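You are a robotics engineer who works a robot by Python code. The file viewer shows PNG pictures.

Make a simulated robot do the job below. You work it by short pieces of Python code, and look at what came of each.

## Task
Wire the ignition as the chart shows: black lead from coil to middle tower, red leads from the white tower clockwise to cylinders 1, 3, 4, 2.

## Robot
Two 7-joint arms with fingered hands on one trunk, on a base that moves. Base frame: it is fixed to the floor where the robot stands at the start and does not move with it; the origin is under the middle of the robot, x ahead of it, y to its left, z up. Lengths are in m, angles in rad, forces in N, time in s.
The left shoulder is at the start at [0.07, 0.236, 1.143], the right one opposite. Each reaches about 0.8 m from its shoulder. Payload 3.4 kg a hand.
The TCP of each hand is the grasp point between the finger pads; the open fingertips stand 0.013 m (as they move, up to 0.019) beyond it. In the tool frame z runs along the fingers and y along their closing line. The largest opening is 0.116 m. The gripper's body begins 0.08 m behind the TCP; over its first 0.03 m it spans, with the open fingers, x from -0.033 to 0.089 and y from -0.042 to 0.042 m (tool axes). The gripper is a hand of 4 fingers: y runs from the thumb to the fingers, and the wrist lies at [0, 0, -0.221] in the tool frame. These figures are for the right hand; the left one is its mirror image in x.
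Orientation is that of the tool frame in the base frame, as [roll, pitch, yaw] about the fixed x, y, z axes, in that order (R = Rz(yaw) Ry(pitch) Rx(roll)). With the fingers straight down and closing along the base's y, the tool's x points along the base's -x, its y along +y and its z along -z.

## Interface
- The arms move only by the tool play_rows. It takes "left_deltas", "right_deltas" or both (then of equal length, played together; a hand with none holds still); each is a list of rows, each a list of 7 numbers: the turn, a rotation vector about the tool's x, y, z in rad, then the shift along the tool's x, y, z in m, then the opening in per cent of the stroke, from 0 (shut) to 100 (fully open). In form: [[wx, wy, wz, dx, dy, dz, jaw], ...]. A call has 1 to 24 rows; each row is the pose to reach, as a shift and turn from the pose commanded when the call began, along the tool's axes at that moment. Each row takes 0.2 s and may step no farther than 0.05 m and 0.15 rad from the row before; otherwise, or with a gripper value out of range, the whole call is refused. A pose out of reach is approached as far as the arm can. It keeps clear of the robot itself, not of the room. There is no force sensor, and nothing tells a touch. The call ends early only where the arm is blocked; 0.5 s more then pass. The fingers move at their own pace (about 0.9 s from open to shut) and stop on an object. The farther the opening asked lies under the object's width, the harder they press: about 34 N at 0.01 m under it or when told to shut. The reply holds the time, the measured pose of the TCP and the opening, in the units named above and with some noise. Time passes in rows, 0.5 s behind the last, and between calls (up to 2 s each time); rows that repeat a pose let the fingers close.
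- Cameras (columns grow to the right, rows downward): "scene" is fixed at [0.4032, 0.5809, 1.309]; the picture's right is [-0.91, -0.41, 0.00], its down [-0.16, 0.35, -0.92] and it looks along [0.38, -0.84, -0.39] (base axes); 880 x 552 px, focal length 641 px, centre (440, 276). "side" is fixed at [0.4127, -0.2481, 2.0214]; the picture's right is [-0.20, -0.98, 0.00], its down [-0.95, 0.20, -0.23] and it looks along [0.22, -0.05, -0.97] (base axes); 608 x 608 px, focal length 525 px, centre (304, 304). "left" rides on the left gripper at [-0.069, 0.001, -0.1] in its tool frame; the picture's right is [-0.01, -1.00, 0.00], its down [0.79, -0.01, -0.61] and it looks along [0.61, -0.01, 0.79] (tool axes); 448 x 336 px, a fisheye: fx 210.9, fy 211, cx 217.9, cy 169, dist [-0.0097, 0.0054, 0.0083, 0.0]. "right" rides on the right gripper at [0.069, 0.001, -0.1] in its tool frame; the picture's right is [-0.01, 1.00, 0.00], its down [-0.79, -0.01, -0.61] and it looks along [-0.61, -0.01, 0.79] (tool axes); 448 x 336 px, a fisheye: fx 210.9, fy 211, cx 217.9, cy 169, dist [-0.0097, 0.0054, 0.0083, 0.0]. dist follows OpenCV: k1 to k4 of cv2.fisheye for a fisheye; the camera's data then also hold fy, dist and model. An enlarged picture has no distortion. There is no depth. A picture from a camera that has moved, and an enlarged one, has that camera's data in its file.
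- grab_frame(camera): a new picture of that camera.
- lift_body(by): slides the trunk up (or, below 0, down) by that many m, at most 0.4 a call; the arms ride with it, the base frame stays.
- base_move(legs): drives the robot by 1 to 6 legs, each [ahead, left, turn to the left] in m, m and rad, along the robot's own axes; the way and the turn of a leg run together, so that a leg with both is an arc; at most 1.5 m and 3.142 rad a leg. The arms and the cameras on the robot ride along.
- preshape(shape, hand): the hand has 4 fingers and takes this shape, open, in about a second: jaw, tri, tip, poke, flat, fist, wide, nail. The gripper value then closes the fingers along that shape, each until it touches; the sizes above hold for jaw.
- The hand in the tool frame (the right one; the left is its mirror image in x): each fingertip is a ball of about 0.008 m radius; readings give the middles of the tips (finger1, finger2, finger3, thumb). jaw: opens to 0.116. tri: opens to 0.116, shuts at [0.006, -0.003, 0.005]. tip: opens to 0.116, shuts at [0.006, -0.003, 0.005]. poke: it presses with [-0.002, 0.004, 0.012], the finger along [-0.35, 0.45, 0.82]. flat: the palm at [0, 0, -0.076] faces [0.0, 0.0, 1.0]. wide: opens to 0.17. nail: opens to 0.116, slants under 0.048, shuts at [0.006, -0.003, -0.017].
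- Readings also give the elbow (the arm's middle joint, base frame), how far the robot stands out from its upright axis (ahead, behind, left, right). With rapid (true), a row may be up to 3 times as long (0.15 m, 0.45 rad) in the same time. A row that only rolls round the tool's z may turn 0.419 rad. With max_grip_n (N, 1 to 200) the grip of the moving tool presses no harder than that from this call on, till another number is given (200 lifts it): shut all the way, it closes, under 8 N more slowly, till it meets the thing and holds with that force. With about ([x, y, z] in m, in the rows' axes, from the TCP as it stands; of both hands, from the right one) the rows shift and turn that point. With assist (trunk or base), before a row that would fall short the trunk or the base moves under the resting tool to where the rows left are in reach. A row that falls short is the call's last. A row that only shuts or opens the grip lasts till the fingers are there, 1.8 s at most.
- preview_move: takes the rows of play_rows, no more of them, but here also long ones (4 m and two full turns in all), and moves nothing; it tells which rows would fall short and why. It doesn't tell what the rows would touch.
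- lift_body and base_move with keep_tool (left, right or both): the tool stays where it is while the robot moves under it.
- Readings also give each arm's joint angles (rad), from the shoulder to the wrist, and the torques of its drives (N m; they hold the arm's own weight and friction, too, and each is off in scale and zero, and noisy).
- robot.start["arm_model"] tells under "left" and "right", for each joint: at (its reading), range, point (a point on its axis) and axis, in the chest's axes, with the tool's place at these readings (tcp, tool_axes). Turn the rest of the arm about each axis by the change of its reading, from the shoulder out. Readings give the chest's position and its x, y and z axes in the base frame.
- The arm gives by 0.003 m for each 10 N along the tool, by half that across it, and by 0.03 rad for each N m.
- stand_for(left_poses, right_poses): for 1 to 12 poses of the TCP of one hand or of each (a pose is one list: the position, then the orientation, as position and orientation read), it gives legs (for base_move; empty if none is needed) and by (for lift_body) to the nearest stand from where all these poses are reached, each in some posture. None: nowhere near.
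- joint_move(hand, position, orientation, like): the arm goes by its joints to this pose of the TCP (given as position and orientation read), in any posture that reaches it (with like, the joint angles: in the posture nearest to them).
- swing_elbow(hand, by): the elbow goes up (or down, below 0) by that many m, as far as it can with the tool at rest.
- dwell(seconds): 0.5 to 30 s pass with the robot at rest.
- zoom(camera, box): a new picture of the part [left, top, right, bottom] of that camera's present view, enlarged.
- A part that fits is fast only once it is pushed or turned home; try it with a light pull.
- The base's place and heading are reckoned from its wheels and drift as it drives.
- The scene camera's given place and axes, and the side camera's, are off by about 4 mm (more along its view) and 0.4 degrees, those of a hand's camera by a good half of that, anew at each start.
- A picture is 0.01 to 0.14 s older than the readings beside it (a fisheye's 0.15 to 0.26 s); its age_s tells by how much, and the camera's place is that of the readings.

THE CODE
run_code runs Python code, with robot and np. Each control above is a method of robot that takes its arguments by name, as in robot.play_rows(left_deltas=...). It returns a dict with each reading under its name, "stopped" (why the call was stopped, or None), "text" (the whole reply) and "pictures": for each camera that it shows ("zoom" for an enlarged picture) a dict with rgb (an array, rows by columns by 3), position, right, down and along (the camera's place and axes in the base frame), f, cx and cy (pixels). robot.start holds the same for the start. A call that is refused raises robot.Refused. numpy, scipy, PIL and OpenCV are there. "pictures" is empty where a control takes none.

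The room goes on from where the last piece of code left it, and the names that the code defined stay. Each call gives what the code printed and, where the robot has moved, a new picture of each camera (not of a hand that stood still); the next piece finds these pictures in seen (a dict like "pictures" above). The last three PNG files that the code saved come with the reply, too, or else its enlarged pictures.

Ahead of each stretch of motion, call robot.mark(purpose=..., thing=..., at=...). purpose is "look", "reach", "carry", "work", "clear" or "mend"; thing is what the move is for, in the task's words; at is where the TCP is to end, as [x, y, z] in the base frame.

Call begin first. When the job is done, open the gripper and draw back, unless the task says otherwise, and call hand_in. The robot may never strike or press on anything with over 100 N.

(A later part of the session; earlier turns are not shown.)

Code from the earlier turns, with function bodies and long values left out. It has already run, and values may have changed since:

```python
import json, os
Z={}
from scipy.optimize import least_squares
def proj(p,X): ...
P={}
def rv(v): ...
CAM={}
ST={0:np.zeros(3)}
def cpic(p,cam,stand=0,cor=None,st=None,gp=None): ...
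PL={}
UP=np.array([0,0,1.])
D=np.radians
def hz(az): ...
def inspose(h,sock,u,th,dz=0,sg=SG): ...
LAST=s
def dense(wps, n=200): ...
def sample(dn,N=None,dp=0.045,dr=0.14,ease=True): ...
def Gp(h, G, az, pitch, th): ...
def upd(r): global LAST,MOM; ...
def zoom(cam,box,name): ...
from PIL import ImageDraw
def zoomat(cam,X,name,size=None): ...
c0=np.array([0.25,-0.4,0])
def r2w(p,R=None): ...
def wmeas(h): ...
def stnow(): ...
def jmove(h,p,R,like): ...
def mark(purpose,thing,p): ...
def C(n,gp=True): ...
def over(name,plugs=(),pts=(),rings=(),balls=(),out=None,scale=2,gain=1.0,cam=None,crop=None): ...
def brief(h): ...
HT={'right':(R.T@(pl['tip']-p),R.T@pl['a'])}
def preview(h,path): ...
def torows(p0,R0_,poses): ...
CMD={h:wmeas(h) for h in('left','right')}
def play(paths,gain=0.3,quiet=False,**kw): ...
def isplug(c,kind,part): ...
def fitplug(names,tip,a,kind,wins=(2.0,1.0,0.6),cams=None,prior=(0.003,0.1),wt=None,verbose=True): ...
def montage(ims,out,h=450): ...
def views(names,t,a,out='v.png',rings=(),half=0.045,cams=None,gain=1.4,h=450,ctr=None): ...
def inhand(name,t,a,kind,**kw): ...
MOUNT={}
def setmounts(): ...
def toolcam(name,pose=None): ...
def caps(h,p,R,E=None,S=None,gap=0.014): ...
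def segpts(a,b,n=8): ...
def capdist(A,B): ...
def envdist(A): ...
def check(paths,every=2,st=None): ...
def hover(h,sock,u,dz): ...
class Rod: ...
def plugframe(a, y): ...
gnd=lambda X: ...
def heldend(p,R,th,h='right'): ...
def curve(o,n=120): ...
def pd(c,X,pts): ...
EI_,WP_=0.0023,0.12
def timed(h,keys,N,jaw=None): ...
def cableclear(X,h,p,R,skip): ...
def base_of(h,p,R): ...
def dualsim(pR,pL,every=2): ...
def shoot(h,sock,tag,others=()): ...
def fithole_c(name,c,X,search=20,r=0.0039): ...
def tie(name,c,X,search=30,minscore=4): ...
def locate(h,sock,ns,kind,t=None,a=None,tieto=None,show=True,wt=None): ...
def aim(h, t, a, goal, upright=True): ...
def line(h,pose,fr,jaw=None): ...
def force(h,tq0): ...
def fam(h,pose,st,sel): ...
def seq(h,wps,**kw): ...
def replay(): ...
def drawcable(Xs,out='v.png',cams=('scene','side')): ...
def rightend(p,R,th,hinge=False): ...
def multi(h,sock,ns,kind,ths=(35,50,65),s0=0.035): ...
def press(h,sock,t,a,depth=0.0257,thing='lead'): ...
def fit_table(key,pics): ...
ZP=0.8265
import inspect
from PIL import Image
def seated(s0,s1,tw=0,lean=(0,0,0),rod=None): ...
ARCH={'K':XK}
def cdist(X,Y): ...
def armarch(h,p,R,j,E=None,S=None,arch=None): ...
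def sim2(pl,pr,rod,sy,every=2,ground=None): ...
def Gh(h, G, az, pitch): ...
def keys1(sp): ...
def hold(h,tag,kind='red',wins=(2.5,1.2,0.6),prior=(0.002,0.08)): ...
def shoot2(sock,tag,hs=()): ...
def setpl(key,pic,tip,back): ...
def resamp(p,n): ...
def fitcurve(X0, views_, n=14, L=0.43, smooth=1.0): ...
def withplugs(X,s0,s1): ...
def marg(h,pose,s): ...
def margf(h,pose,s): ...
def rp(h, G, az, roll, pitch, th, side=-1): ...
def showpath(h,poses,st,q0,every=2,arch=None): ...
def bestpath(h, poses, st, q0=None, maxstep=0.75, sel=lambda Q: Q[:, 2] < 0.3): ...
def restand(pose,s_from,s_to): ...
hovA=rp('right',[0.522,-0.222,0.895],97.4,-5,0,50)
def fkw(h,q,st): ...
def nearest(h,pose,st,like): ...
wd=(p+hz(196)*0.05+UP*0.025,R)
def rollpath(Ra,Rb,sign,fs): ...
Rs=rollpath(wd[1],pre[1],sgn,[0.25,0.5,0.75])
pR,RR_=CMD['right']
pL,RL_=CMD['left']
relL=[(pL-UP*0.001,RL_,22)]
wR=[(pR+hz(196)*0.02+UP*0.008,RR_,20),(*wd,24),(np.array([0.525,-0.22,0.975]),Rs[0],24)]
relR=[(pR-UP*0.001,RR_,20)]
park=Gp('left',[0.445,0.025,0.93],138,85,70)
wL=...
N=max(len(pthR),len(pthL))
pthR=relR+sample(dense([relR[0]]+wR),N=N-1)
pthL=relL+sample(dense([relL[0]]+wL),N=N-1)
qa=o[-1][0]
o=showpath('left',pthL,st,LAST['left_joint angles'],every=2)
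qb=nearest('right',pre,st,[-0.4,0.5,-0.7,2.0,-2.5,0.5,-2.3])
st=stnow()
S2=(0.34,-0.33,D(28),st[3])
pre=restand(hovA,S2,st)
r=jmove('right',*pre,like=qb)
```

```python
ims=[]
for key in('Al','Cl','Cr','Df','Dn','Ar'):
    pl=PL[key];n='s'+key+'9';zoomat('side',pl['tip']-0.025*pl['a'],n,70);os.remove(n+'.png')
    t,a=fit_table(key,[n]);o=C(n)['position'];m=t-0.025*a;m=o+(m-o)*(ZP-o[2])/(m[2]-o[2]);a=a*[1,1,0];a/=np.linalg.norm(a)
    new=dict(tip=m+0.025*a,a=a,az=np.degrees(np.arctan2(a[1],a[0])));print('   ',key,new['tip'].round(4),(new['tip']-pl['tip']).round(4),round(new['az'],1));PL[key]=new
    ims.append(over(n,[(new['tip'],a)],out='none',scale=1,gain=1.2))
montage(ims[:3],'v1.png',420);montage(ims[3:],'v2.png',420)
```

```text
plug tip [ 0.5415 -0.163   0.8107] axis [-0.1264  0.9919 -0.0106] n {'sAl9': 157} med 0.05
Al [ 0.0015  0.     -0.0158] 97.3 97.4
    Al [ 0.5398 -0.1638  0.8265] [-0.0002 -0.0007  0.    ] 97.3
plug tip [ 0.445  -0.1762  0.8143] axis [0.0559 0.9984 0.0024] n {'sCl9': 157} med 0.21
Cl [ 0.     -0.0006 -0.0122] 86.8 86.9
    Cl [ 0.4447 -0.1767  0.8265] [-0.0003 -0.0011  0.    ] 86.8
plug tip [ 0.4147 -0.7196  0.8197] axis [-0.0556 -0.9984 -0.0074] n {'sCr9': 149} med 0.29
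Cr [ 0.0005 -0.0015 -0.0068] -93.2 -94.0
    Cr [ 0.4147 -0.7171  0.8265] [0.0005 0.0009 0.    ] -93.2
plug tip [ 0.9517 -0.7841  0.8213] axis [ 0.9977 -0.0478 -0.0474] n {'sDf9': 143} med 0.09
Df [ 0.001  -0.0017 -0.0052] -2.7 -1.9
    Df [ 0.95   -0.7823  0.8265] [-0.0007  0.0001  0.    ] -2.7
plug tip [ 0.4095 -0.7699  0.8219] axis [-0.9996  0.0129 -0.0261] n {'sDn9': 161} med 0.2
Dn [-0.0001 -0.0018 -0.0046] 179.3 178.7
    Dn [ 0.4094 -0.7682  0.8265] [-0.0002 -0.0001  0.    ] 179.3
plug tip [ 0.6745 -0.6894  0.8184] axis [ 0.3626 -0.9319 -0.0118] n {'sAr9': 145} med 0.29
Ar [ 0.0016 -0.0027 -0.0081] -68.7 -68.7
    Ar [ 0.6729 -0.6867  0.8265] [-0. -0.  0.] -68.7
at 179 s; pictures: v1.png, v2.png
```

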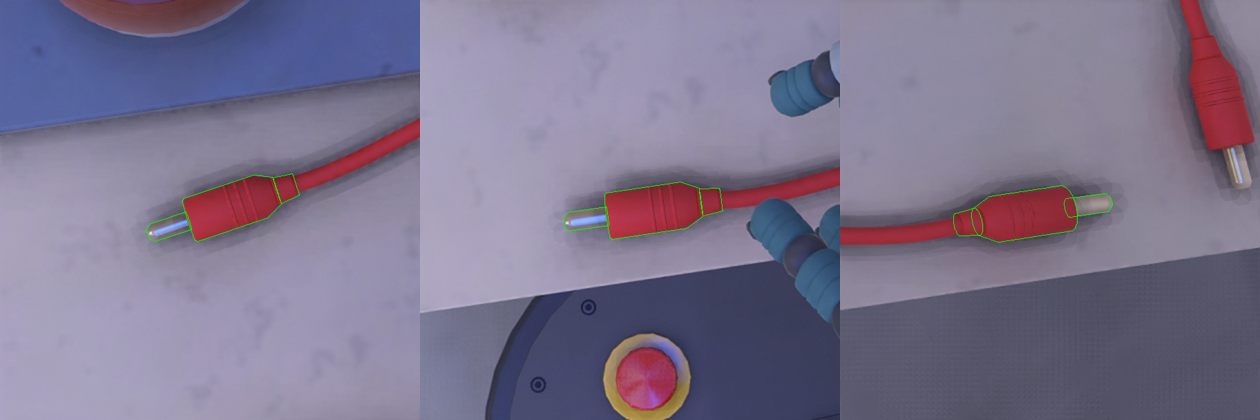

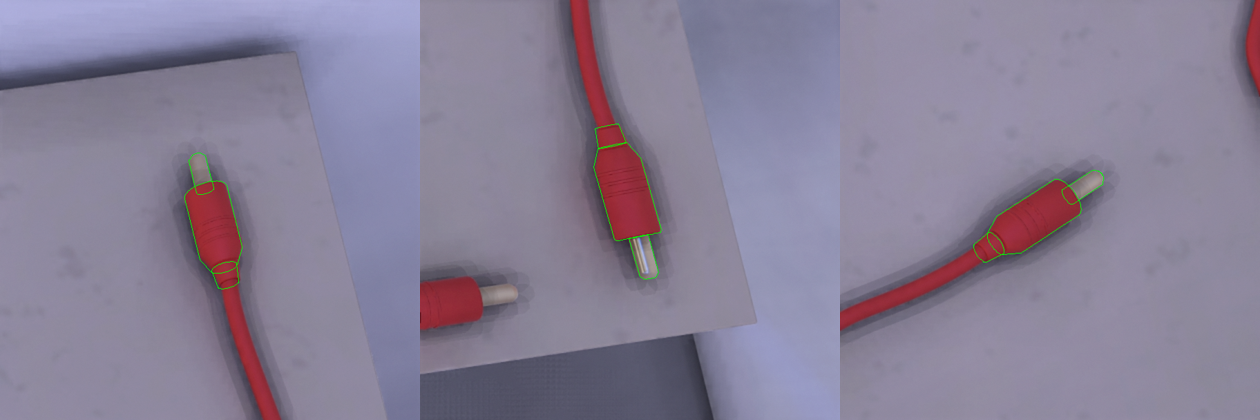

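```python
st=stnow();th_=S2[2]-st[2];dxy=rv([0,0,-st[2]])[:2,:2]@(np.array(S2[:2])-st[:2])
Mx=np.array([[np.sin(th_),-(1-np.cos(th_))],[1-np.cos(th_),np.sin(th_)]])/th_;leg=np.linalg.solve(Mx,dxy);print(leg,th_)
mark('reach','red lead for cylinder 3',hovA[0])
print(type(ST),ST)
r=robot.base_move(legs=[[float(leg[0]),float(leg[1]),float(th_)]])
ST[2]=np.array(ST[1]).copy() if isinstance(ST,dict) else None
CURST=2;upd(r);print(r['robot x, y, heading'],stnow(),r['stopped'])
for h in CMD: CMD[h]=wmeas(h);brief(h)
print(hovA[0])
```

```text
[ 0.0996 -0.0642] 0.4876691460329216
<class 'dict'> {0: array([0., 0., 0.]), 1: array([-0.0027,  0.0047,  0.001 ])}
[0.3461, -0.3337, 0.509] (np.float64(0.33888345074251747), np.float64(-0.3300173204833225), np.float64(0.5100230445254906), np.float64(1.3735999999999997)) None
left t 181.3 p [0.3568 0.0527 0.9304] rpy [-3.137 -0.269 -0.232] gap 0.0279 q [ 1.108  1.822 -2.257  2.349  0.555 -0.506 -1.335] tq [1.43, 3.2, 2.68, 2.72, -0.1, 0.12, -0.03] chest z 1.3736
  tips [[-0.0187, 0.0222, 0.0059], [0.0187, 0.0222, 0.0048], [0.0194, -0.0222, 0.0049], [-0.0186, -0.0224, 0.0046]]
right t 181.3 p [ 0.5192 -0.212   0.9138] rpy [ 3.008 -0.869  1.818] gap 0.0281 q [-0.609  0.494 -0.674  2.087 -2.704  0.525 -2.321] tq [-2.31, -0.5, -0.15, 5.14, 0.12, -0.47, 0.04] chest z 1.3736
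  tips [[0.019, 0.0225, 0.0049], [-0.0188, 0.0218, 0.0043], [-0.0192, -0.0226, 0.0055], [0.019, -0.0221, 0.0037]]
[ 0.5194 -0.2139  0.9127]
at 181 s; pictures: scene, right, left, side
```

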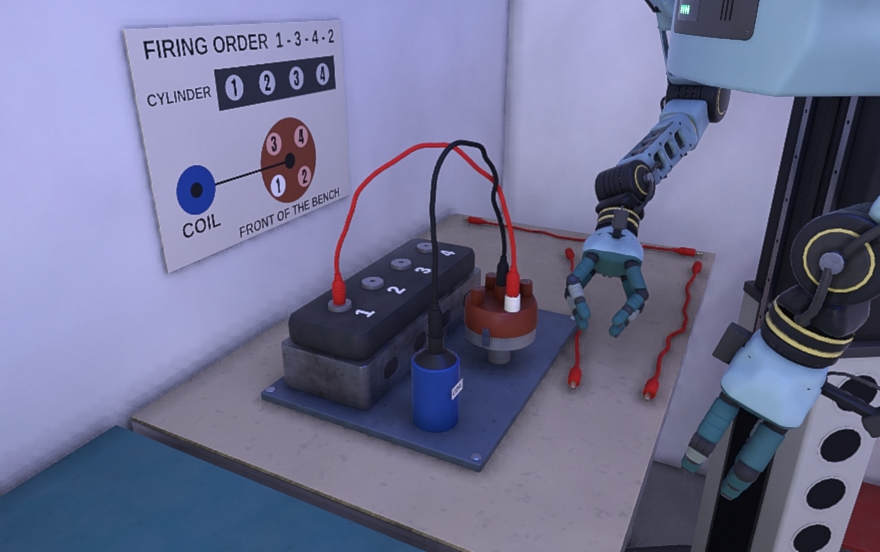

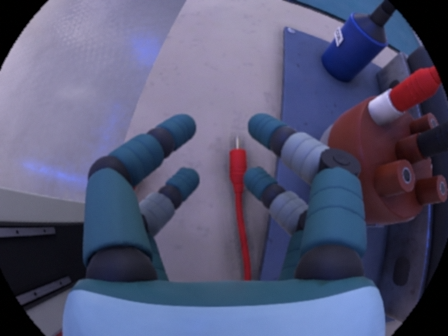

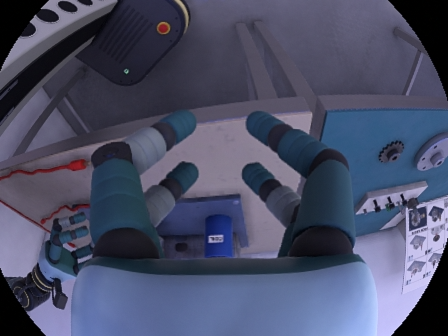

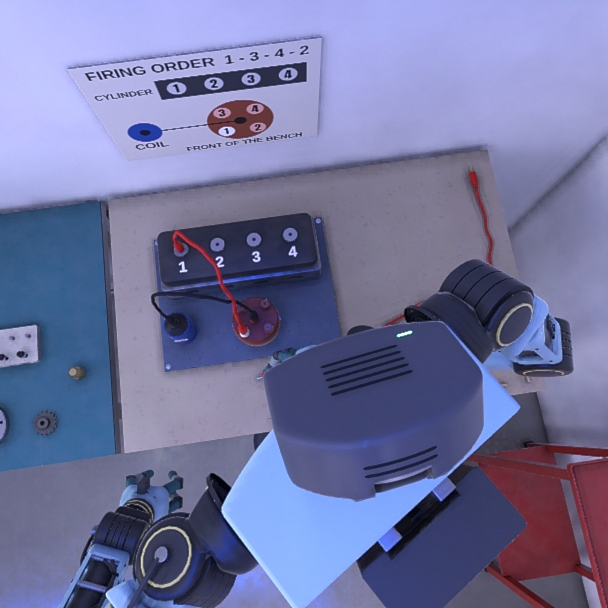

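```python
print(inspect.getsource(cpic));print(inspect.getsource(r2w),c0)
ims=[];lm=[('right','T2'),('right','T4'),('right','S_fl'),('left','S_fl')]
for cam,k in lm:
    n=f'{cam[0]}S2{k}';zoomat(cam,P[k],n,60);os.remove(n+'.png');im=Image.fromarray(Z[n]['rgb']).copy();d=ImageDraw.Draw(im);uv=proj(C(n),P[k]);print(n,uv.round(1),im.size)
    d.line([uv[0]-8,uv[1],uv[0]+8,uv[1]],fill='lime');d.line([uv[0],uv[1]-8,uv[0],uv[1]+8],fill='lime');ims.append(im)
montage(ims,'v1.png',448)
ims=[]
for cam,k in(('right','Al'),('left','Cl')):
    pl=PL[k];n=f'{cam[0]}S2{k}';zoomat(cam,pl['tip']-0.025*pl['a'],n,90);os.remove(n+'.png');ims.append(over(n,[(pl['tip'],pl['a'])],out='none',scale=1,gain=1.2))
def tipsover(n,h,pose=None,col='yellow',im=None,off=0):
    p,R=pose or CMD[h];c=C(n);im=im or Image.fromarray(Z[n]['rgb']).copy();d=ImageDraw.Draw(im)
    for q in LAST[h+'_fingertips']:
        X=p+R@np.array(q)+off;uv=proj(c,X);r=0.008*c['f']/((X-c['position'])@c['along']);d.ellipse([uv[0]-r,uv[1]-r,uv[0]+r,uv[1]+r],outline=col)
    return im
zoomat('scene',CMD['right'][0],'cS2r');os.remove('cS2r.png');ims.append(tipsover('cS2r','right'))
montage(ims,'v2.png',448)
```

```text
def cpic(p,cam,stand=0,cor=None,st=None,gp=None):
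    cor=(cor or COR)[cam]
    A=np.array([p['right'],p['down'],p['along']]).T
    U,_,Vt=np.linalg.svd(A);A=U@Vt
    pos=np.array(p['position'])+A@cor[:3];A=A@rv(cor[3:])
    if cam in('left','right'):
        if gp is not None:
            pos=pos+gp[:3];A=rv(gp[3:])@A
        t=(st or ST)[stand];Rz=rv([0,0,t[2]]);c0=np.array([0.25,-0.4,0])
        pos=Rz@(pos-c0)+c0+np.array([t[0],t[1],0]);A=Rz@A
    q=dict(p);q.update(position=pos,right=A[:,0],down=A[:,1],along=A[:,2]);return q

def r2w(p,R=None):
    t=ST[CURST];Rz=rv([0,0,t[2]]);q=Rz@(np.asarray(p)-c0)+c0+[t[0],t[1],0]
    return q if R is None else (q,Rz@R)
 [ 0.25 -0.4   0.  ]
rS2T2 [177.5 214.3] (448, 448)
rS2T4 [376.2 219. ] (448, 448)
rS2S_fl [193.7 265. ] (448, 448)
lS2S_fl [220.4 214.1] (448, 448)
at 181 s; pictures: v1.png, v2.png
```

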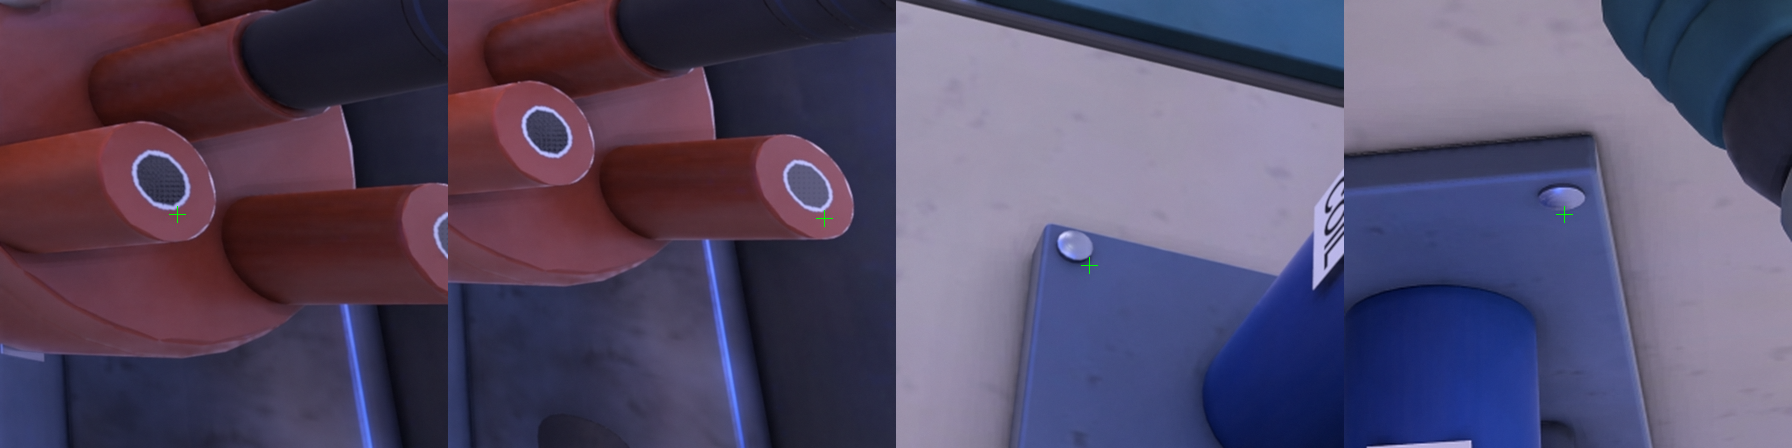

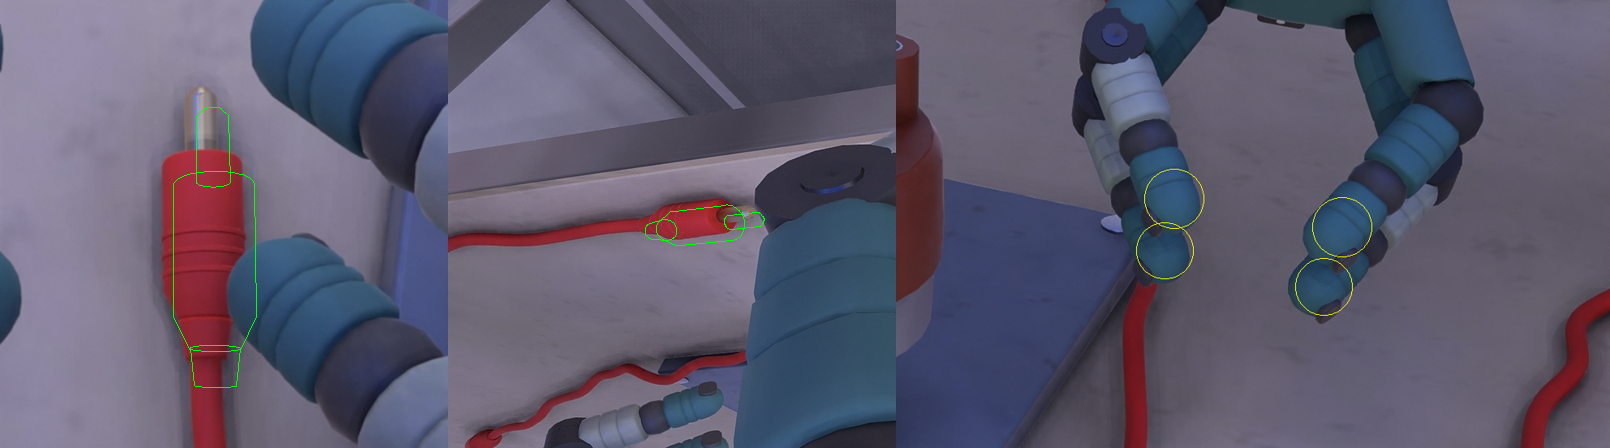

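```python
pl=PL['Al'];t,a=fitplug(['rS2Al'],pl['tip']+[-0.003,0.005,0],pl['a'],'red',wins=(2.5,1.2,0.6));m=t-0.025*a
OB=[('rS2T2',P['T2'],(161,180)),('rS2T4',P['T4'],(360.5,185)),('rS2S_fl',P['S_fl'],(179,244)),('lS2S_fl',P['S_fl'],(218,196)),('rS2Al',pl['tip']-0.025*pl['a'],proj(C('rS2Al'),m))]
def fitstand(OB,k):
    s0=ST[k].copy()
    def res(x):
        r=[];st_=dict(ST);st_[k]=s0+x[:3]
        for n,X,uv in OB:
            g=x[3:9] if CAM[n]=='right' else x[9:15];c=cpic(Z[n],CAM[n],k,st=st_,gp=g)
            r+=list((proj(c,X)-uv)*np.linalg.norm(X-c['position'])/c['f']/0.0004)
        return np.r_[r,x[:2]/0.01,x[2]/0.02,x[3:6]/0.001,x[6:9]/0.003,x[9:12]/0.001,x[12:15]/0.003]
    o=least_squares(res,np.zeros(15),x_scale=0.001);print(o.x.round(4),o.fun.round(1));return s0+o.x[:3],o.x
ST[2],x_=fitstand(OB,2);print(ST[2])
for h in CMD: CMD[h]=wmeas(h)
print(CMD['right'][0],stnow())
tipsover('cS2r','right').save('v.png')
```

```text
plug tip [ 0.5369 -0.1589  0.824 ] axis [-0.1356  0.9903 -0.0298] n {'rS2Al': 135} med 0.06
[ 0.0008  0.0017 -0.0139 -0.0004 -0.001  -0.0004 -0.0043  0.0011 -0.0002  0.0004  0.0011  0.0005  0.0015 -0.002   0.0033] [ 0.  -0.2  0.1  0.3 -0.2  0.3  0.4  0.2 -0.1 -0.2  0.1  0.2 -0.7 -0.4 -1.  -0.4 -1.4  0.4 -0.1  0.4  1.1  0.5  0.5 -0.7  1.1]
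[-0.002   0.0064 -0.0129]
[ 0.5224 -0.2141  0.9138] (np.float64(0.34056857824232106), np.float64(-0.32961813416097147), np.float64(0.4961118893081931), np.float64(1.3735999999999997))
at 181 s; pictures: v.png
```

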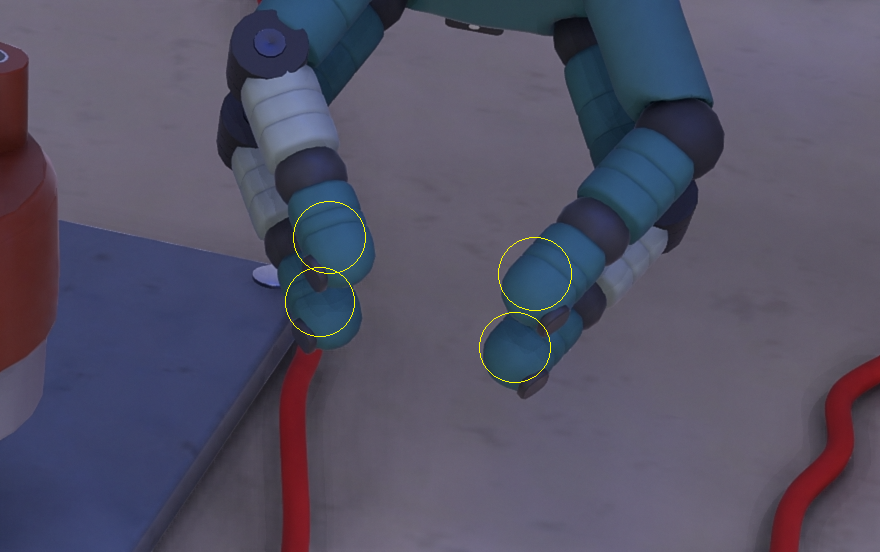

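```python
CMD['right']=(np.array([0.5218,-0.2146,0.9125]),CMD['right'][1])
c=toolcam('rS2Al',CMD['right']);t,a=fitplug(['rS2Al'],pl['tip'],pl['a'],'red',cams={'rS2Al':c},wins=(2.5,1.2,0.6));m=t-0.025*a;o=c['position'];m=o+(m-o)*(ZP-o[2])/(m[2]-o[2]);print('rel',m-(pl['tip']-0.025*pl['a']),np.degrees(np.arctan2(a[1],a[0])))
GA=PL['Al']['tip']-0.038*PL['Al']['a']
for ro in(0,-3,-5):
    print(ro,[envdist(caps('right',*rp('right',GA+[-0.0015,0,dz],97.3,ro,0,50),gap=0.0205)) for dz in(0.004,0.02)])
def sim1(h,path,rod,tip,every=2,mu=0.5,verbose=True):
    # trailing plug sticks on the bench till the pull passes its friction, then slides
    outs=[];tip=np.array(tip,float)
    for k in range(len(path)):
        x0,F0=base_of(h,*path[k][:2])
        for it in range(6):
            o=rod.solve(x0,F0,end=dict(tip=tip,mask=np.array([1,1,0])),ground=gnd);F=o['F1'][:2];Nn=max(0.03,0.425+WP_+o['F0'][2]);f=np.linalg.norm(F)
            if f<=mu*Nn*1.05: break
            tip[:2]+=F/f*min(0.012,max(0.002,(f-mu*Nn)*0.03))
        outs.append(o);X=curve(o)
        if verbose and (k%every==0 or k==len(path)-1):
            a=o['Q'][-1][:,2];print(k,'pivot %.3f'%(o['M0']@path[k][1][:,1]),'tip',o['X'][-1].round(3),'az %.0f pitch %.0f'%(np.degrees(np.arctan2(a[1],a[0]))%360,-np.degrees(np.arcsin(a[2]))),'apex',X[X[:,2].argmax()].round(2),{n:round(cdist(X,Y),3) for n,Y in ARCH.items()},cableclear(X,h,*path[k][:2],(6,0)))
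    return outs
th=50;HT['right']=(np.array([-0.019,0,0.005])+0.038*np.array([np.cos(D(th)),0,np.sin(D(th))]),np.array([np.cos(D(th)),0,np.sin(D(th))]))
W3=[rp('right',GA,97.3,-3,0,th),rp('right',[0.533,-0.212,0.875],97,5,-3,th),rp('right',[0.545,-0.24,0.94],98,48,-3,th),rp('right',[0.59,-0.275,0.995],96,88,16,th),rp('right',[0.66,-0.28,1.015],88,90,52,th),rp('right',[0.70,-0.235,1.02],81,90,82,th),inspose('right','T3',-12,th,0.044)]
path=sample(dense([(*w,0) for w in W3]));print(len(path))
rodA=Rod(EI_,WP_);x0,F0=base_of('right',*W3[0]);e=PL['Ar']['tip'];rodA.init([x0,[0.57,-0.37,0.823],[0.625,-0.55,0.823],e],F0)
oo=sim1('right',path,rodA,e)
```

```text
plug tip [ 0.5414 -0.162   0.8234] axis [-0.1222  0.9921 -0.0295] n {'rS2Al': 135} med 0.09
rel [0.0012 0.0011 0.    ] 97.02104729823371
0 [(-0.0011, 'prox', 'cap'), (-0.0011, 'prox', 'cap')]
-3 [(0.0016, 'prox', 'cap'), (0.0016, 'prox', 'cap')]
-5 [(0.0024, 'tip', 'table'), (0.0036, 'prox', 'cap')]
24
0 pivot 0.014 tip [ 0.673 -0.687  0.826] az 294 pitch -1 apex [ 0.54 -0.23  0.85] {'K': 0.177, '1': 0.171} (0.031, 'tip')
2 pivot 0.021 tip [ 0.673 -0.687  0.826] az 297 pitch -1 apex [ 0.53 -0.24  0.9 ] {'K': 0.153, '1': 0.147} (0.031, 'tip')
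4 pivot 0.023 tip [ 0.673 -0.687  0.826] az 300 pitch -1 apex [ 0.54 -0.25  0.92] {'K': 0.14, '1': 0.137} (0.031, 'tip')
6 pivot 0.022 tip [ 0.673 -0.687  0.827] az 303 pitch -2 apex [ 0.55 -0.26  0.94] {'K': 0.13, '1': 0.129} (0.031, 'tip')
8 pivot 0.021 tip [ 0.673 -0.687  0.828] az 305 pitch -3 apex [ 0.56 -0.28  0.96] {'K': 0.123, '1': 0.126} (0.03, 'tip')
10 pivot 0.017 tip [ 0.673 -0.687  0.829] az 306 pitch -4 apex [ 0.57 -0.3   0.98] {'K': 0.117, '1': 0.127} (0.029, 'tip')
12 pivot 0.008 tip [ 0.677 -0.698  0.825] az 297 pitch -0 apex [ 0.59 -0.31  1.  ] {'K': 0.112, '1': 0.127} (0.029, 'tip')
14 pivot 0.003 tip [ 0.677 -0.698  0.825] az 285 pitch 0 apex [ 0.62 -0.33  1.02] {'K': 0.104, '1': 0.124} (0.028, 'tip')
16 pivot -0.001 tip [ 0.677 -0.698  0.825] az 277 pitch 11 apex [ 0.65 -0.34  1.04] {'K': 0.099, '1': 0.123} (0.027, 'tip')
18 pivot -0.002 tip [ 0.676 -0.679  0.825] az 272 pitch 23 apex [ 0.67 -0.33  1.06] {'K': 0.092, '1': 0.118} (0.027, 'tip')
20 pivot -0.004 tip [ 0.677 -0.63   0.825] az 268 pitch 31 apex [ 0.69 -0.31  1.08] {'K': 0.073, '1': 0.098} (0.025, 'prox')
22 pivot -0.012 tip [ 0.68  -0.56   0.825] az 269 pitch 33 apex [ 0.69 -0.24  1.08] {'K': 0.023, '1': 0.043} (0.018, 'prox')
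23 pivot -0.012 tip [ 0.68  -0.531  0.825] az 270 pitch 35 apex [ 0.68 -0.22  1.08] {'K': 0.013, '1': 0.029} (0.019, 'prox')
at 181 s; pictures: none, as the robot has not moved
```

```python
gA=rp('right',GA+[-0.0008,0.001,0.0012],97.1,-4.5,0,50)
mark('reach','red lead for cylinder 3',gA[0])
w1=rp('right',GA+[-0.006,-0.003,0.03],97.1,-5,0,50);w2=rp('right',GA+[-0.0012,0.001,0.009],97.1,-4.5,0,50)
pth=seq('right',[(*w1,23),(*w2,22)],dp=0.025)
o=showpath('right',pth,stnow(),LAST['right_joint angles'],every=1)
r=play({'right':pth+[pth[-1]]},gain=0)
zoomat('right',GA+[0,0.01,0],'rA1',130);os.remove('rA1.png');c=toolcam('rA1',CMD['right'])
t,a=fitplug(['rA1'],pl['tip']+[0.001,0.001,0],pl['a'],'red',cams={'rA1':c},wins=(2.5,1.2,0.6));m=t-0.025*a;o=c['position'];m=o+(m-o)*(ZP-o[2])/(m[2]-o[2]);print('rel',m-(pl['tip']-0.025*pl['a']),np.degrees(np.arctan2(a[1],a[0])))
views(['rA1'],t,a,cams={'rA1':c},out='v1.png')
zoomat('scene',GA+[0.02,0,0.02],'cA1');os.remove('cA1.png');tipsover('cA1','right').save('v2.png')
```

```text
0 [ 0.526 -0.208  0.903] ([-0.6, 0.5, -0.7, 2.0, -2.7, 0.5, -2.4], 0.21, 0.05, [0.46, -0.65, 1.15]) (0.0224, 'prox', 'cap') (0.073, 'prox', '1')
1 [ 0.533 -0.199  0.884] ([-0.5, 0.4, -0.7, 1.9, -2.6, 0.5, -2.4], 0.25, 0.1, [0.46, -0.64, 1.14]) (0.0113, 'prox', 'cap') (0.077, 'prox', '1')
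2 [ 0.539 -0.194  0.863] ([-0.5, 0.4, -0.7, 1.8, -2.5, 0.5, -2.5], 0.33, 0.1, [0.46, -0.63, 1.13]) (0.0048, 'prox', 'cap') (0.089, 'prox', '1')
3 [ 0.541 -0.192  0.853] ([-0.5, 0.4, -0.7, 1.8, -2.5, 0.5, -2.6], 0.38, 0.05, [0.46, -0.62, 1.13]) (0.0026, 'prox', 'cap') (0.09, 'cam', '1')
err [ 0.0006 -0.0013 -0.0002] [0.0015 0.0025 0.0016]
right t 182.8 p [ 0.5416 -0.1937  0.853 ] rpy [ 3.023  -0.871   1.7871] gap 0.0264 q [-0.405  0.445 -0.77   1.798 -2.567  0.407 -2.375] tq [-0.45, -0.86, 0.44, 5.1, 0.08, -0.4, 0.07] chest z 1.373
  tips [[0.0193, 0.0204, 0.0048], [-0.0187, 0.0207, 0.005], [-0.0186, -0.0213, 0.004], [0.0183, -0.0215, 0.004]]
plug tip [ 0.541  -0.1602  0.8239] axis [-0.1237  0.9918 -0.0333] n {'rA1': 158} med 0.22
rel [0.001  0.0031 0.    ] 97.10883060345664
at 183 s; pictures: scene, right, side, v1.png, v2.png
```

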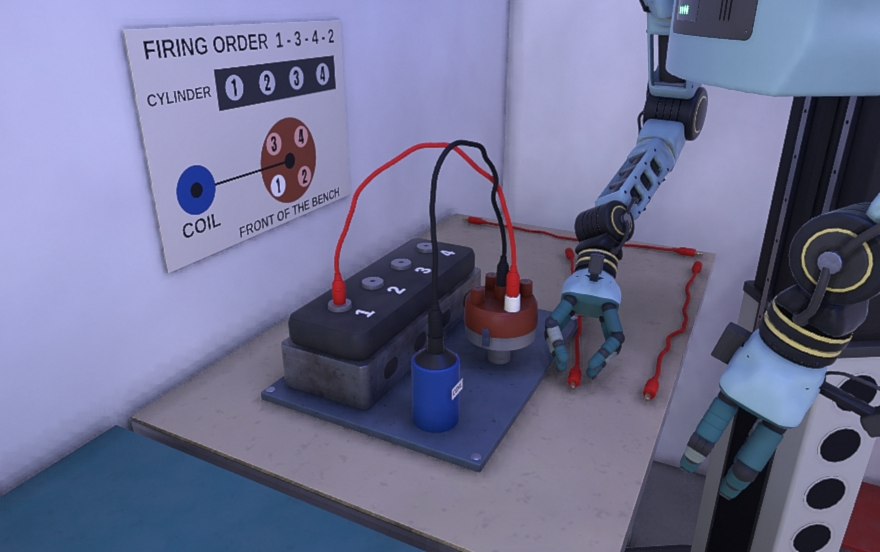

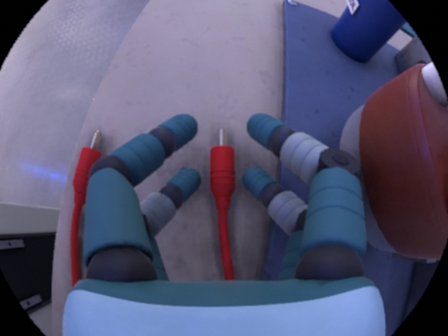

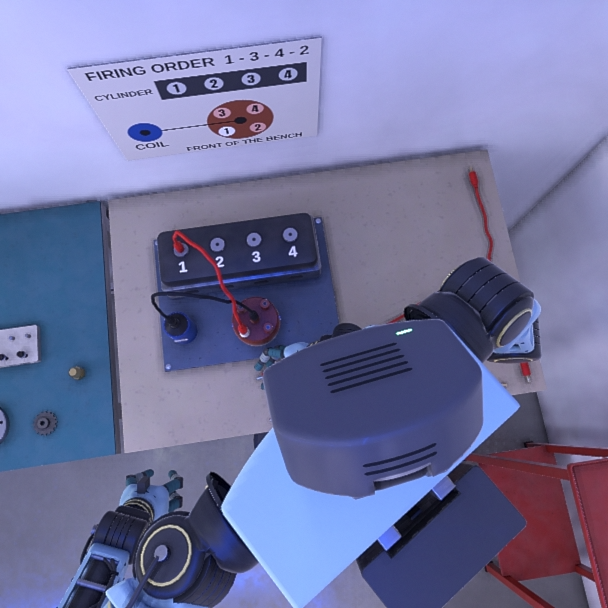

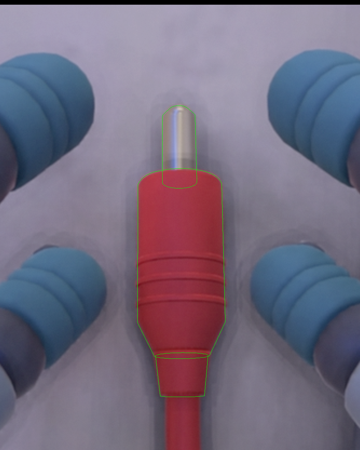

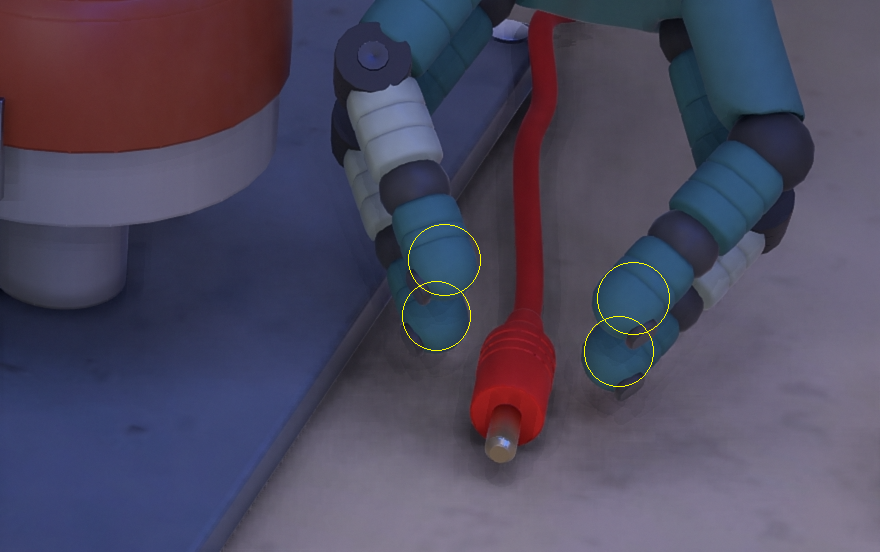

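```python
gA=rp('right',GA+[0.0008,0.0022,0.0006],97.1,-1,0,50)
r=play({'right':line('right',gA,[0.6,1,1])+[(*gA,0)]},gain=0)
HT['right']=(HT['right'][0]+[0,0.002,0],HT['right'][1])
hr=hold('right','A2',wins=(2.5,1.2,0.6),prior=(0.002,0.05))
```

```text
err [ 0.0007 -0.      0.0018] [-0.0016  0.0008 -0.0002]
right t 185.6 p [ 0.5447 -0.191   0.8467] rpy [ 3.116  -0.871   1.7141] gap 0.0062 q [-0.342  0.461 -0.801  1.758 -2.47   0.415 -2.374] tq [-0.05, 0.0, 1.5, 3.79, -0.04, -0.27, -0.06] chest z 1.373
  tips [[0.0187, 0.004, 0.0042], [-0.0192, 0.0096, 0.0028], [-0.0187, -0.015, 0.0041], [0.0184, -0.0036, 0.0018]]
plug tip [-0.0016 -0.0012  0.0367] axis [ 0.4586 -0.0416  0.8877] n {'rA2': 27} med 0.6
grip s 0.0201 toward camera 0.0009 lateral 0.0003 theta 62.7
at 186 s; pictures: scene, right, side, right_v.png
```

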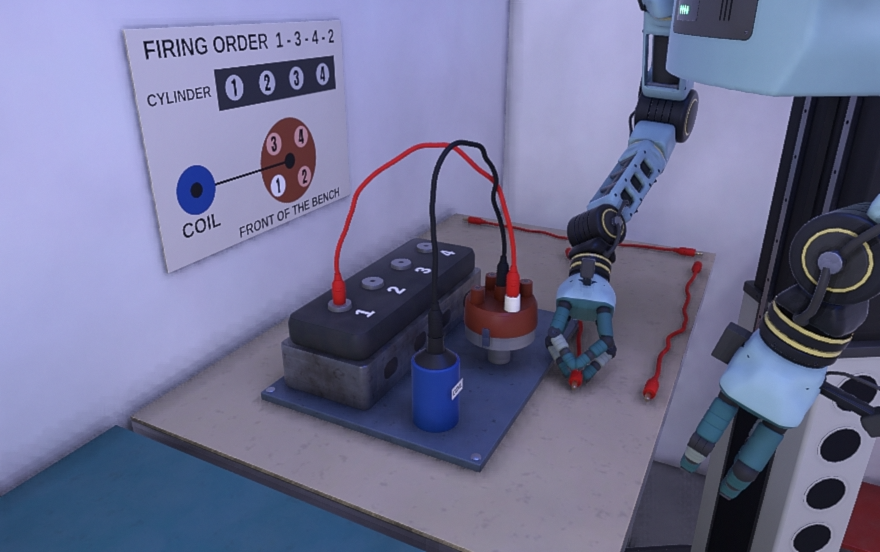

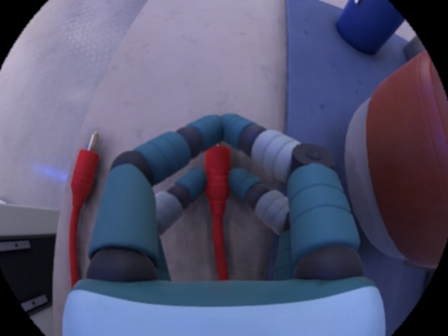

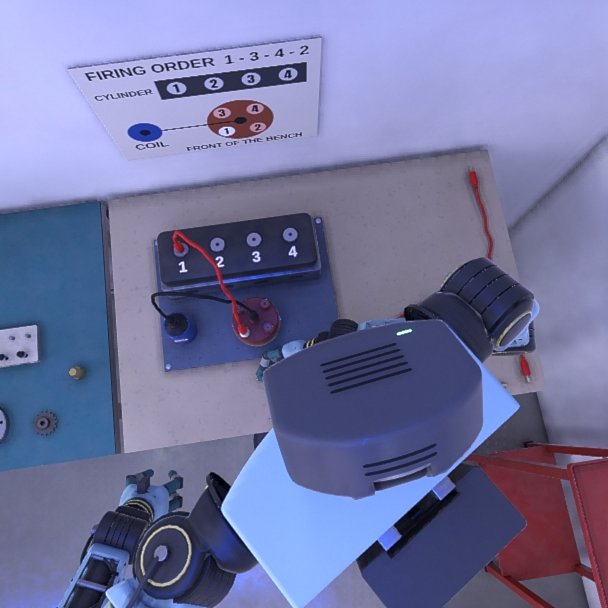

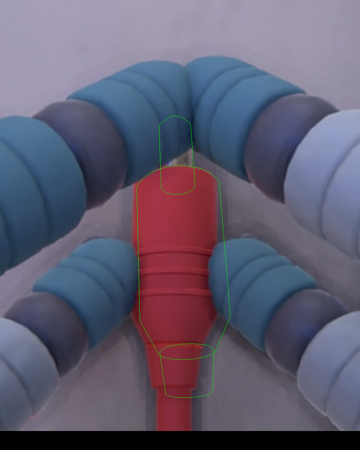

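```python
def nominal(h,th,s=0.038):
    sg=1 if h=='right' else -1;T=np.array(LAST[h+'_fingertips']);g=T[T[:,0]*sg<0].mean(0);a=np.array([sg*np.cos(D(th)),0,np.sin(D(th))])
    return np.array([-0.019*sg,g[1],0.0045])+s*a,a
HT['right']=nominal('right',50);hr=hold('right','A2',wins=(2,1.2,0.6),prior=(0.002,0.05))
def unbias(h,ta,b=0.0016):
    t,a=ta;m=MOUNT[h][0];d=m-(t-0.025*a);return t+d/np.linalg.norm(d)*b,a
HT['right']=unbias('right',hr);print(HT['right'])
W3=[rp('right',[0.535,-0.208,0.872],97,6,-9,th),rp('right',[0.545,-0.235,0.935],99,50,-10,th),rp('right',[0.59,-0.275,0.995],96,88,16,th),rp('right',[0.66,-0.28,1.015],88,90,52,th),rp('right',[0.70,-0.235,1.02],81,90,82,th),hover('right','T3',-12,0.028)]
path=seq('right',[(*w,0) for w in W3]);print(len(path))
rodA=Rod(EI_,WP_);x0,F0=base_of('right',*CMD['right']);e=PL['Ar']['tip'];rodA.init([x0,[0.57,-0.37,0.823],[0.625,-0.55,0.823],e],F0)
oo=sim1('right',path,rodA,e,every=3)
o=showpath('right',path,stnow(),LAST['right_joint angles'],every=3);preview('right',path)
```

```text
plug tip [ 0.0018 -0.001   0.0365] axis [0.612  0.0101 0.7908] n {'rA2': 88} med 0.09
grip s 0.0216 toward camera -0.0028 lateral -0.0013 theta 52.3
(array([ 0.0027, -0.001 ,  0.0352]), array([0.612 , 0.0101, 0.7908]))
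24
0 pivot 0.013 tip [ 0.673 -0.687  0.826] az 290 pitch -1 apex [ 0.54 -0.22  0.85] {'K': 0.179, '1': 0.173} (0.031, 'tip')
3 pivot 0.019 tip [ 0.673 -0.687  0.826] az 296 pitch -1 apex [ 0.54 -0.24  0.9 ] {'K': 0.15, '1': 0.145} (0.032, 'tip')
6 pivot 0.020 tip [ 0.673 -0.687  0.826] az 302 pitch -1 apex [ 0.54 -0.25  0.93] {'K': 0.133, '1': 0.131} (0.032, 'tip')
9 pivot 0.019 tip [ 0.673 -0.687  0.828] az 306 pitch -3 apex [ 0.56 -0.28  0.96] {'K': 0.121, '1': 0.126} (0.032, 'tip')
12 pivot 0.006 tip [ 0.678 -0.702  0.825] az 293 pitch -0 apex [ 0.59 -0.31  1.  ] {'K': 0.114, '1': 0.128} (0.03, 'tip')
15 pivot -0.001 tip [ 0.678 -0.702  0.825] az 278 pitch 5 apex [ 0.63 -0.33  1.03] {'K': 0.102, '1': 0.123} (0.029, 'tip')
18 pivot -0.004 tip [ 0.677 -0.679  0.825] az 271 pitch 23 apex [ 0.67 -0.33  1.06] {'K': 0.092, '1': 0.118} (0.027, 'prox')
21 pivot -0.009 tip [ 0.681 -0.601  0.825] az 266 pitch 34 apex [ 0.7  -0.28  1.08] {'K': 0.058, '1': 0.081} (0.021, 'prox')
23 pivot -0.013 tip [ 0.682 -0.531  0.825] az 270 pitch 35 apex [ 0.68 -0.22  1.08] {'K': 0.013, '1': 0.029} (0.018, 'prox')
0 [ 0.54  -0.196  0.865] ([-0.3, 0.6, -0.8, 1.8, -2.3, 0.4, -2.4], 0.53, 0.14, [0.52, -0.64, 1.13]) (0.0054, 'prox', 'cap') (0.084, 'cam', '1')
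3 [ 0.54  -0.212  0.919] ([-0.2, 0.7, -0.9, 1.9, -1.6, 0.5, -2.6], 0.4, 0.18, [0.58, -0.66, 1.16]) (0.0012, 'prox', 'cap') (0.066, 'cam', 'K')
6 [ 0.555 -0.224  0.943] ([-0.1, 0.7, -0.8, 1.8, -1.2, 0.9, -2.6], 0.43, 0.12, [0.6, -0.65, 1.16]) (-0.0056, 'prox', 'cap') (0.046, 'cam', 'K')
9 [ 0.574 -0.244  0.97 ] ([-0.0, 0.8, -0.8, 1.8, -1.1, 1.0, -2.2], 0.75, 0.15, [0.61, -0.65, 1.16]) (0.009, 'prox', 'cap') (0.062, 'tip', 'K')
12 [ 0.603 -0.264  0.992] ([0.0, 0.8, -0.7, 1.7, -1.0, 1.2, -1.8], 0.79, 0.13, [0.63, -0.66, 1.17]) (0.0327, 'tip', 'T2') (0.054, 'tip', 'K')
15 [ 0.647 -0.273  1.004] ([0.1, 0.9, -0.7, 1.8, -1.2, 1.2, -1.2], 0.68, 0.19, [0.64, -0.66, 1.19]) (0.0479, 'tip', 'T4') (0.051, 'tip', 'K')
18 [ 0.691 -0.273  1.01 ] ([0.3, 0.8, -0.7, 1.8, -1.4, 1.4, -0.7], 0.61, 0.16, [0.68, -0.63, 1.2]) (0.0525, 'prox', 'cover') (0.064, 'tip', 'K')
21 [ 0.718 -0.234  1.012] ([0.6, 0.6, -0.9, 1.6, -1.6, 1.6, -0.2], 0.38, 0.14, [0.72, -0.55, 1.2]) (0.0495, 'tip', 'plugM') (0.044, 'tip', 'K')
23 [ 0.7   -0.174  1.005] ([0.7, 0.4, -1.0, 1.4, -1.7, 1.6, -0.1], 0.36, 0.07, [0.72, -0.49, 1.19]) (0.0213, 'tip', 'plugM') (0.013, 'tip', 'K')
every row is in reach
right fingertips at the last pose, as now bent (base frame): [[0.71, -0.181, 0.988], [0.68, -0.181, 1.012], [0.685, -0.156, 1.012], [0.713, -0.173, 0.99]]
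at 190 s; pictures: scene, side, right_v.png
```

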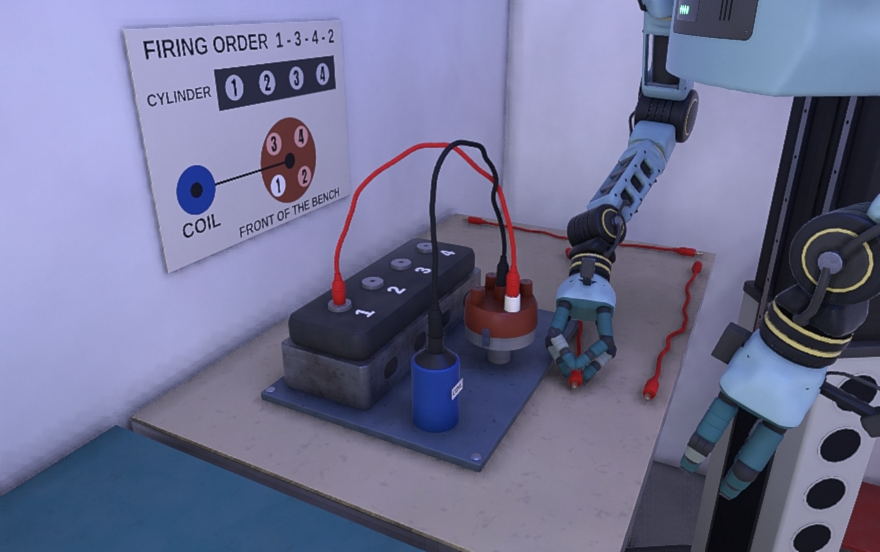

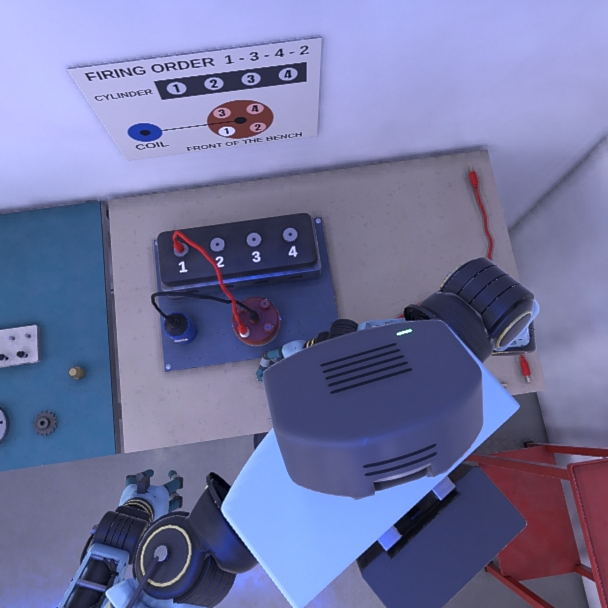

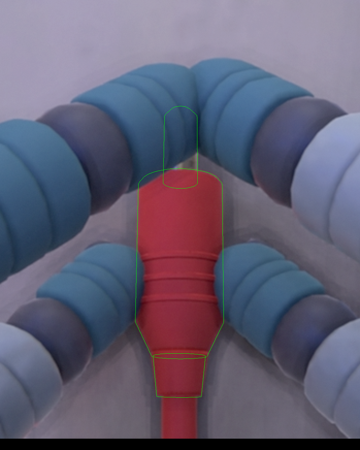

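```python
W3=[rp('right',[0.528,-0.21,0.872],97,5,-9,th),rp('right',[0.528,-0.245,0.945],99,50,-10,th),rp('right',[0.58,-0.28,1.0],96,88,16,th),rp('right',[0.66,-0.28,1.015],88,90,52,th),rp('right',[0.70,-0.235,1.02],81,90,82,th),hover('right','T3',-12,0.028)]
path=seq('right',[(*w,0) for w in W3]);print(len(path))
cl=[envdist(caps('right',p,R))[0] for p,R,j in path];print(np.round(cl,3))
assert min(cl)>0.003
mark('carry','red lead for cylinder 3',path[-1][0])
r=play({'right':path},gain=0.5)
hr=hold('right','A3',wins=(2,1.2,0.6),prior=(0.002,0.1))
```

```text
24
[0.01  0.016 0.014 0.014 0.014 0.014 0.015 0.017 0.02  0.026 0.032 0.038 0.042 0.044 0.047 0.051 0.05  0.052 0.052 0.056 0.054 0.05  0.028 0.021]
err [-0.0011  0.0022 -0.0002] [0.0019 0.0021 0.0034]
right t 195.9 p [ 0.6987 -0.1718  1.0048] rpy [-3.127   0.661  -0.2049] gap 0.006 q [ 0.908  0.478 -1.248  1.435 -1.48   1.471 -0.045] tq [14.02, 0.24, 6.56, 2.81, 0.4, 0.04, 0.07] chest z 1.3736
  tips [[0.0187, 0.004, 0.0042], [-0.0193, 0.0102, 0.0046], [-0.0187, -0.015, 0.0041], [0.0184, -0.0036, 0.0018]]
plug tip [ 0.0045 -0.0024  0.0314] axis [ 0.9071 -0.0132  0.4207] n {'rA3': 49} med 0.28
grip s 0.0165 toward camera -0.0141 lateral -0.0019 theta 24.9
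at 196 s; pictures: scene, right, side, right_v.png
```

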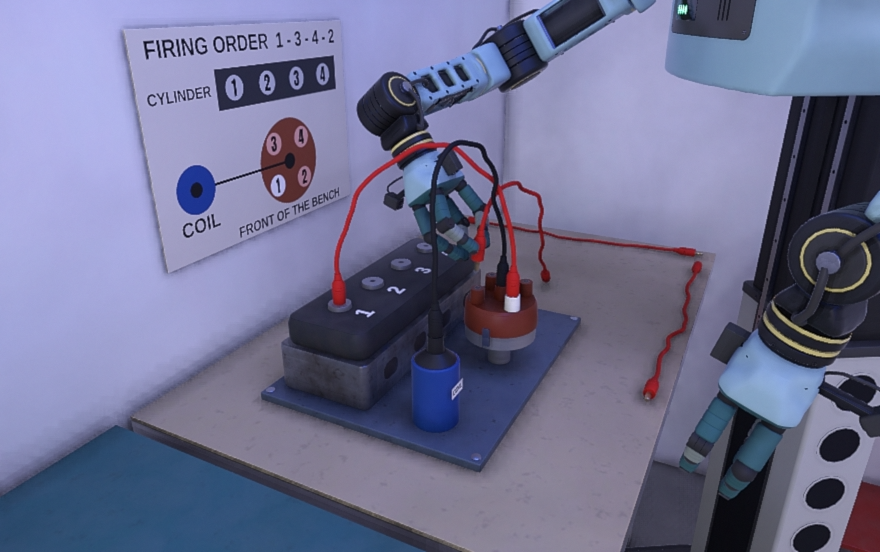

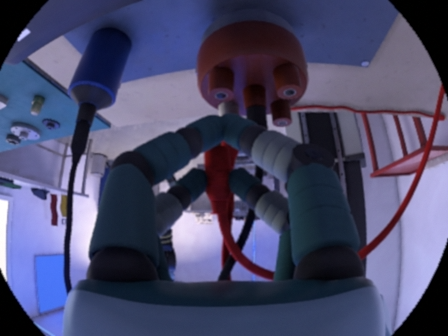

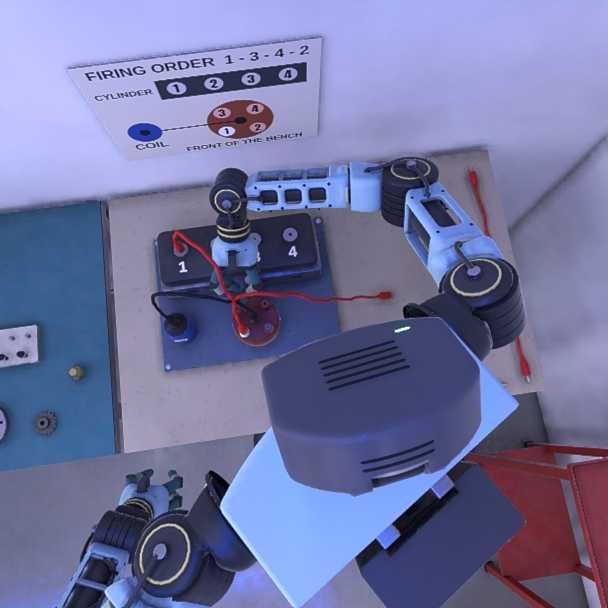

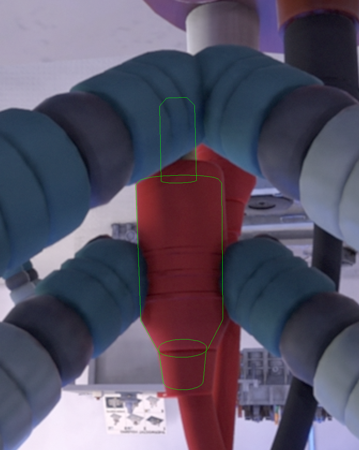

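```python
ns=shoot('right','T3','T30')
zoomat('scene',P['T3']+UP*0.055,'cT3a');zoomat('side',P['T3']+UP*0.055,'sT3a',70)
p,R=CMD['right'];t,a=p+R@HT['right'][0],R@HT['right'][1]
views(['cT3a','sT3a'],t,a,half=0.06,h=700,rings=[(P['T3'],0.0039)]);os.remove('cT3a.png');os.remove('sT3a.png')
```

```text
at 199 s; pictures: v.png
```

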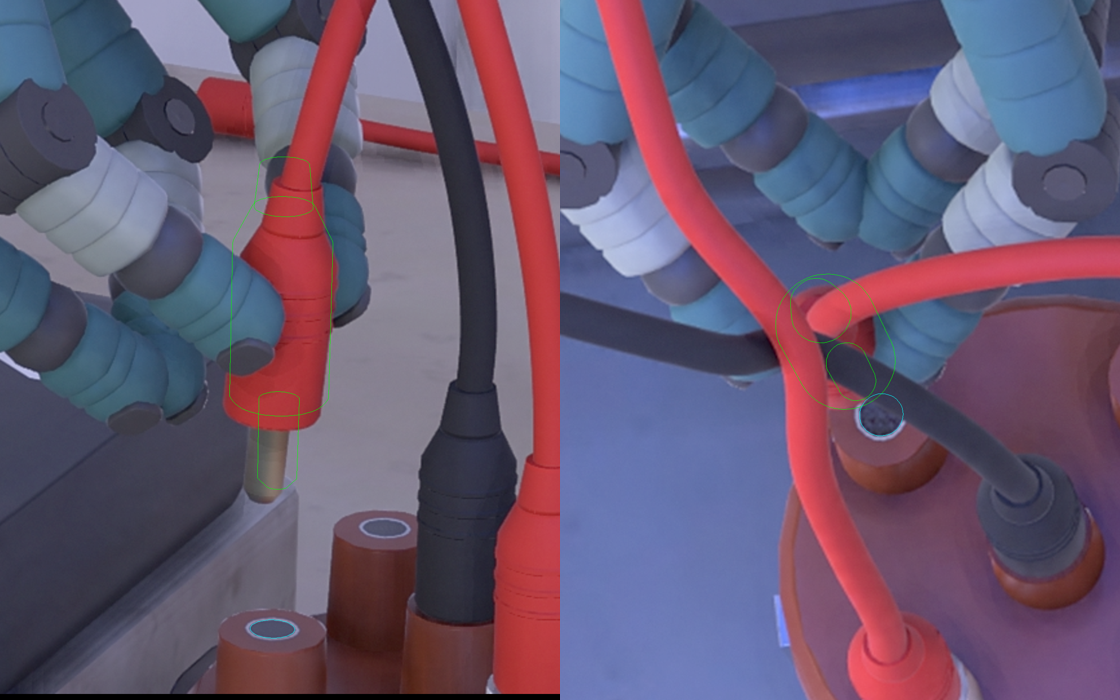

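```python
ns=shoot('right','T3','T31')
t0,a0=t+[0.001,0.0025,-0.001],np.array([0.1,0.01,-1.0]);a0/=np.linalg.norm(a0)
t3,a3=locate('right','T3',[ns[0],ns[2]],'red',t=t0+[0,0,0],a=a0)
print(LAST['time'])
```

```text
rT31 hole score 7.0 shift [ 0.0009  0.0004 -0.0012]
plug tip [ 0.6828 -0.166   0.973 ] axis [ 0.0846  0.0138 -0.9963] n {'cT31': 118, 'rT31': 20} med 0.4
tip - hole (mm) [ 1.7  2.5 25.4] tilt deg [4.8 0.8]
195.9
at 202 s; pictures: v.png
```

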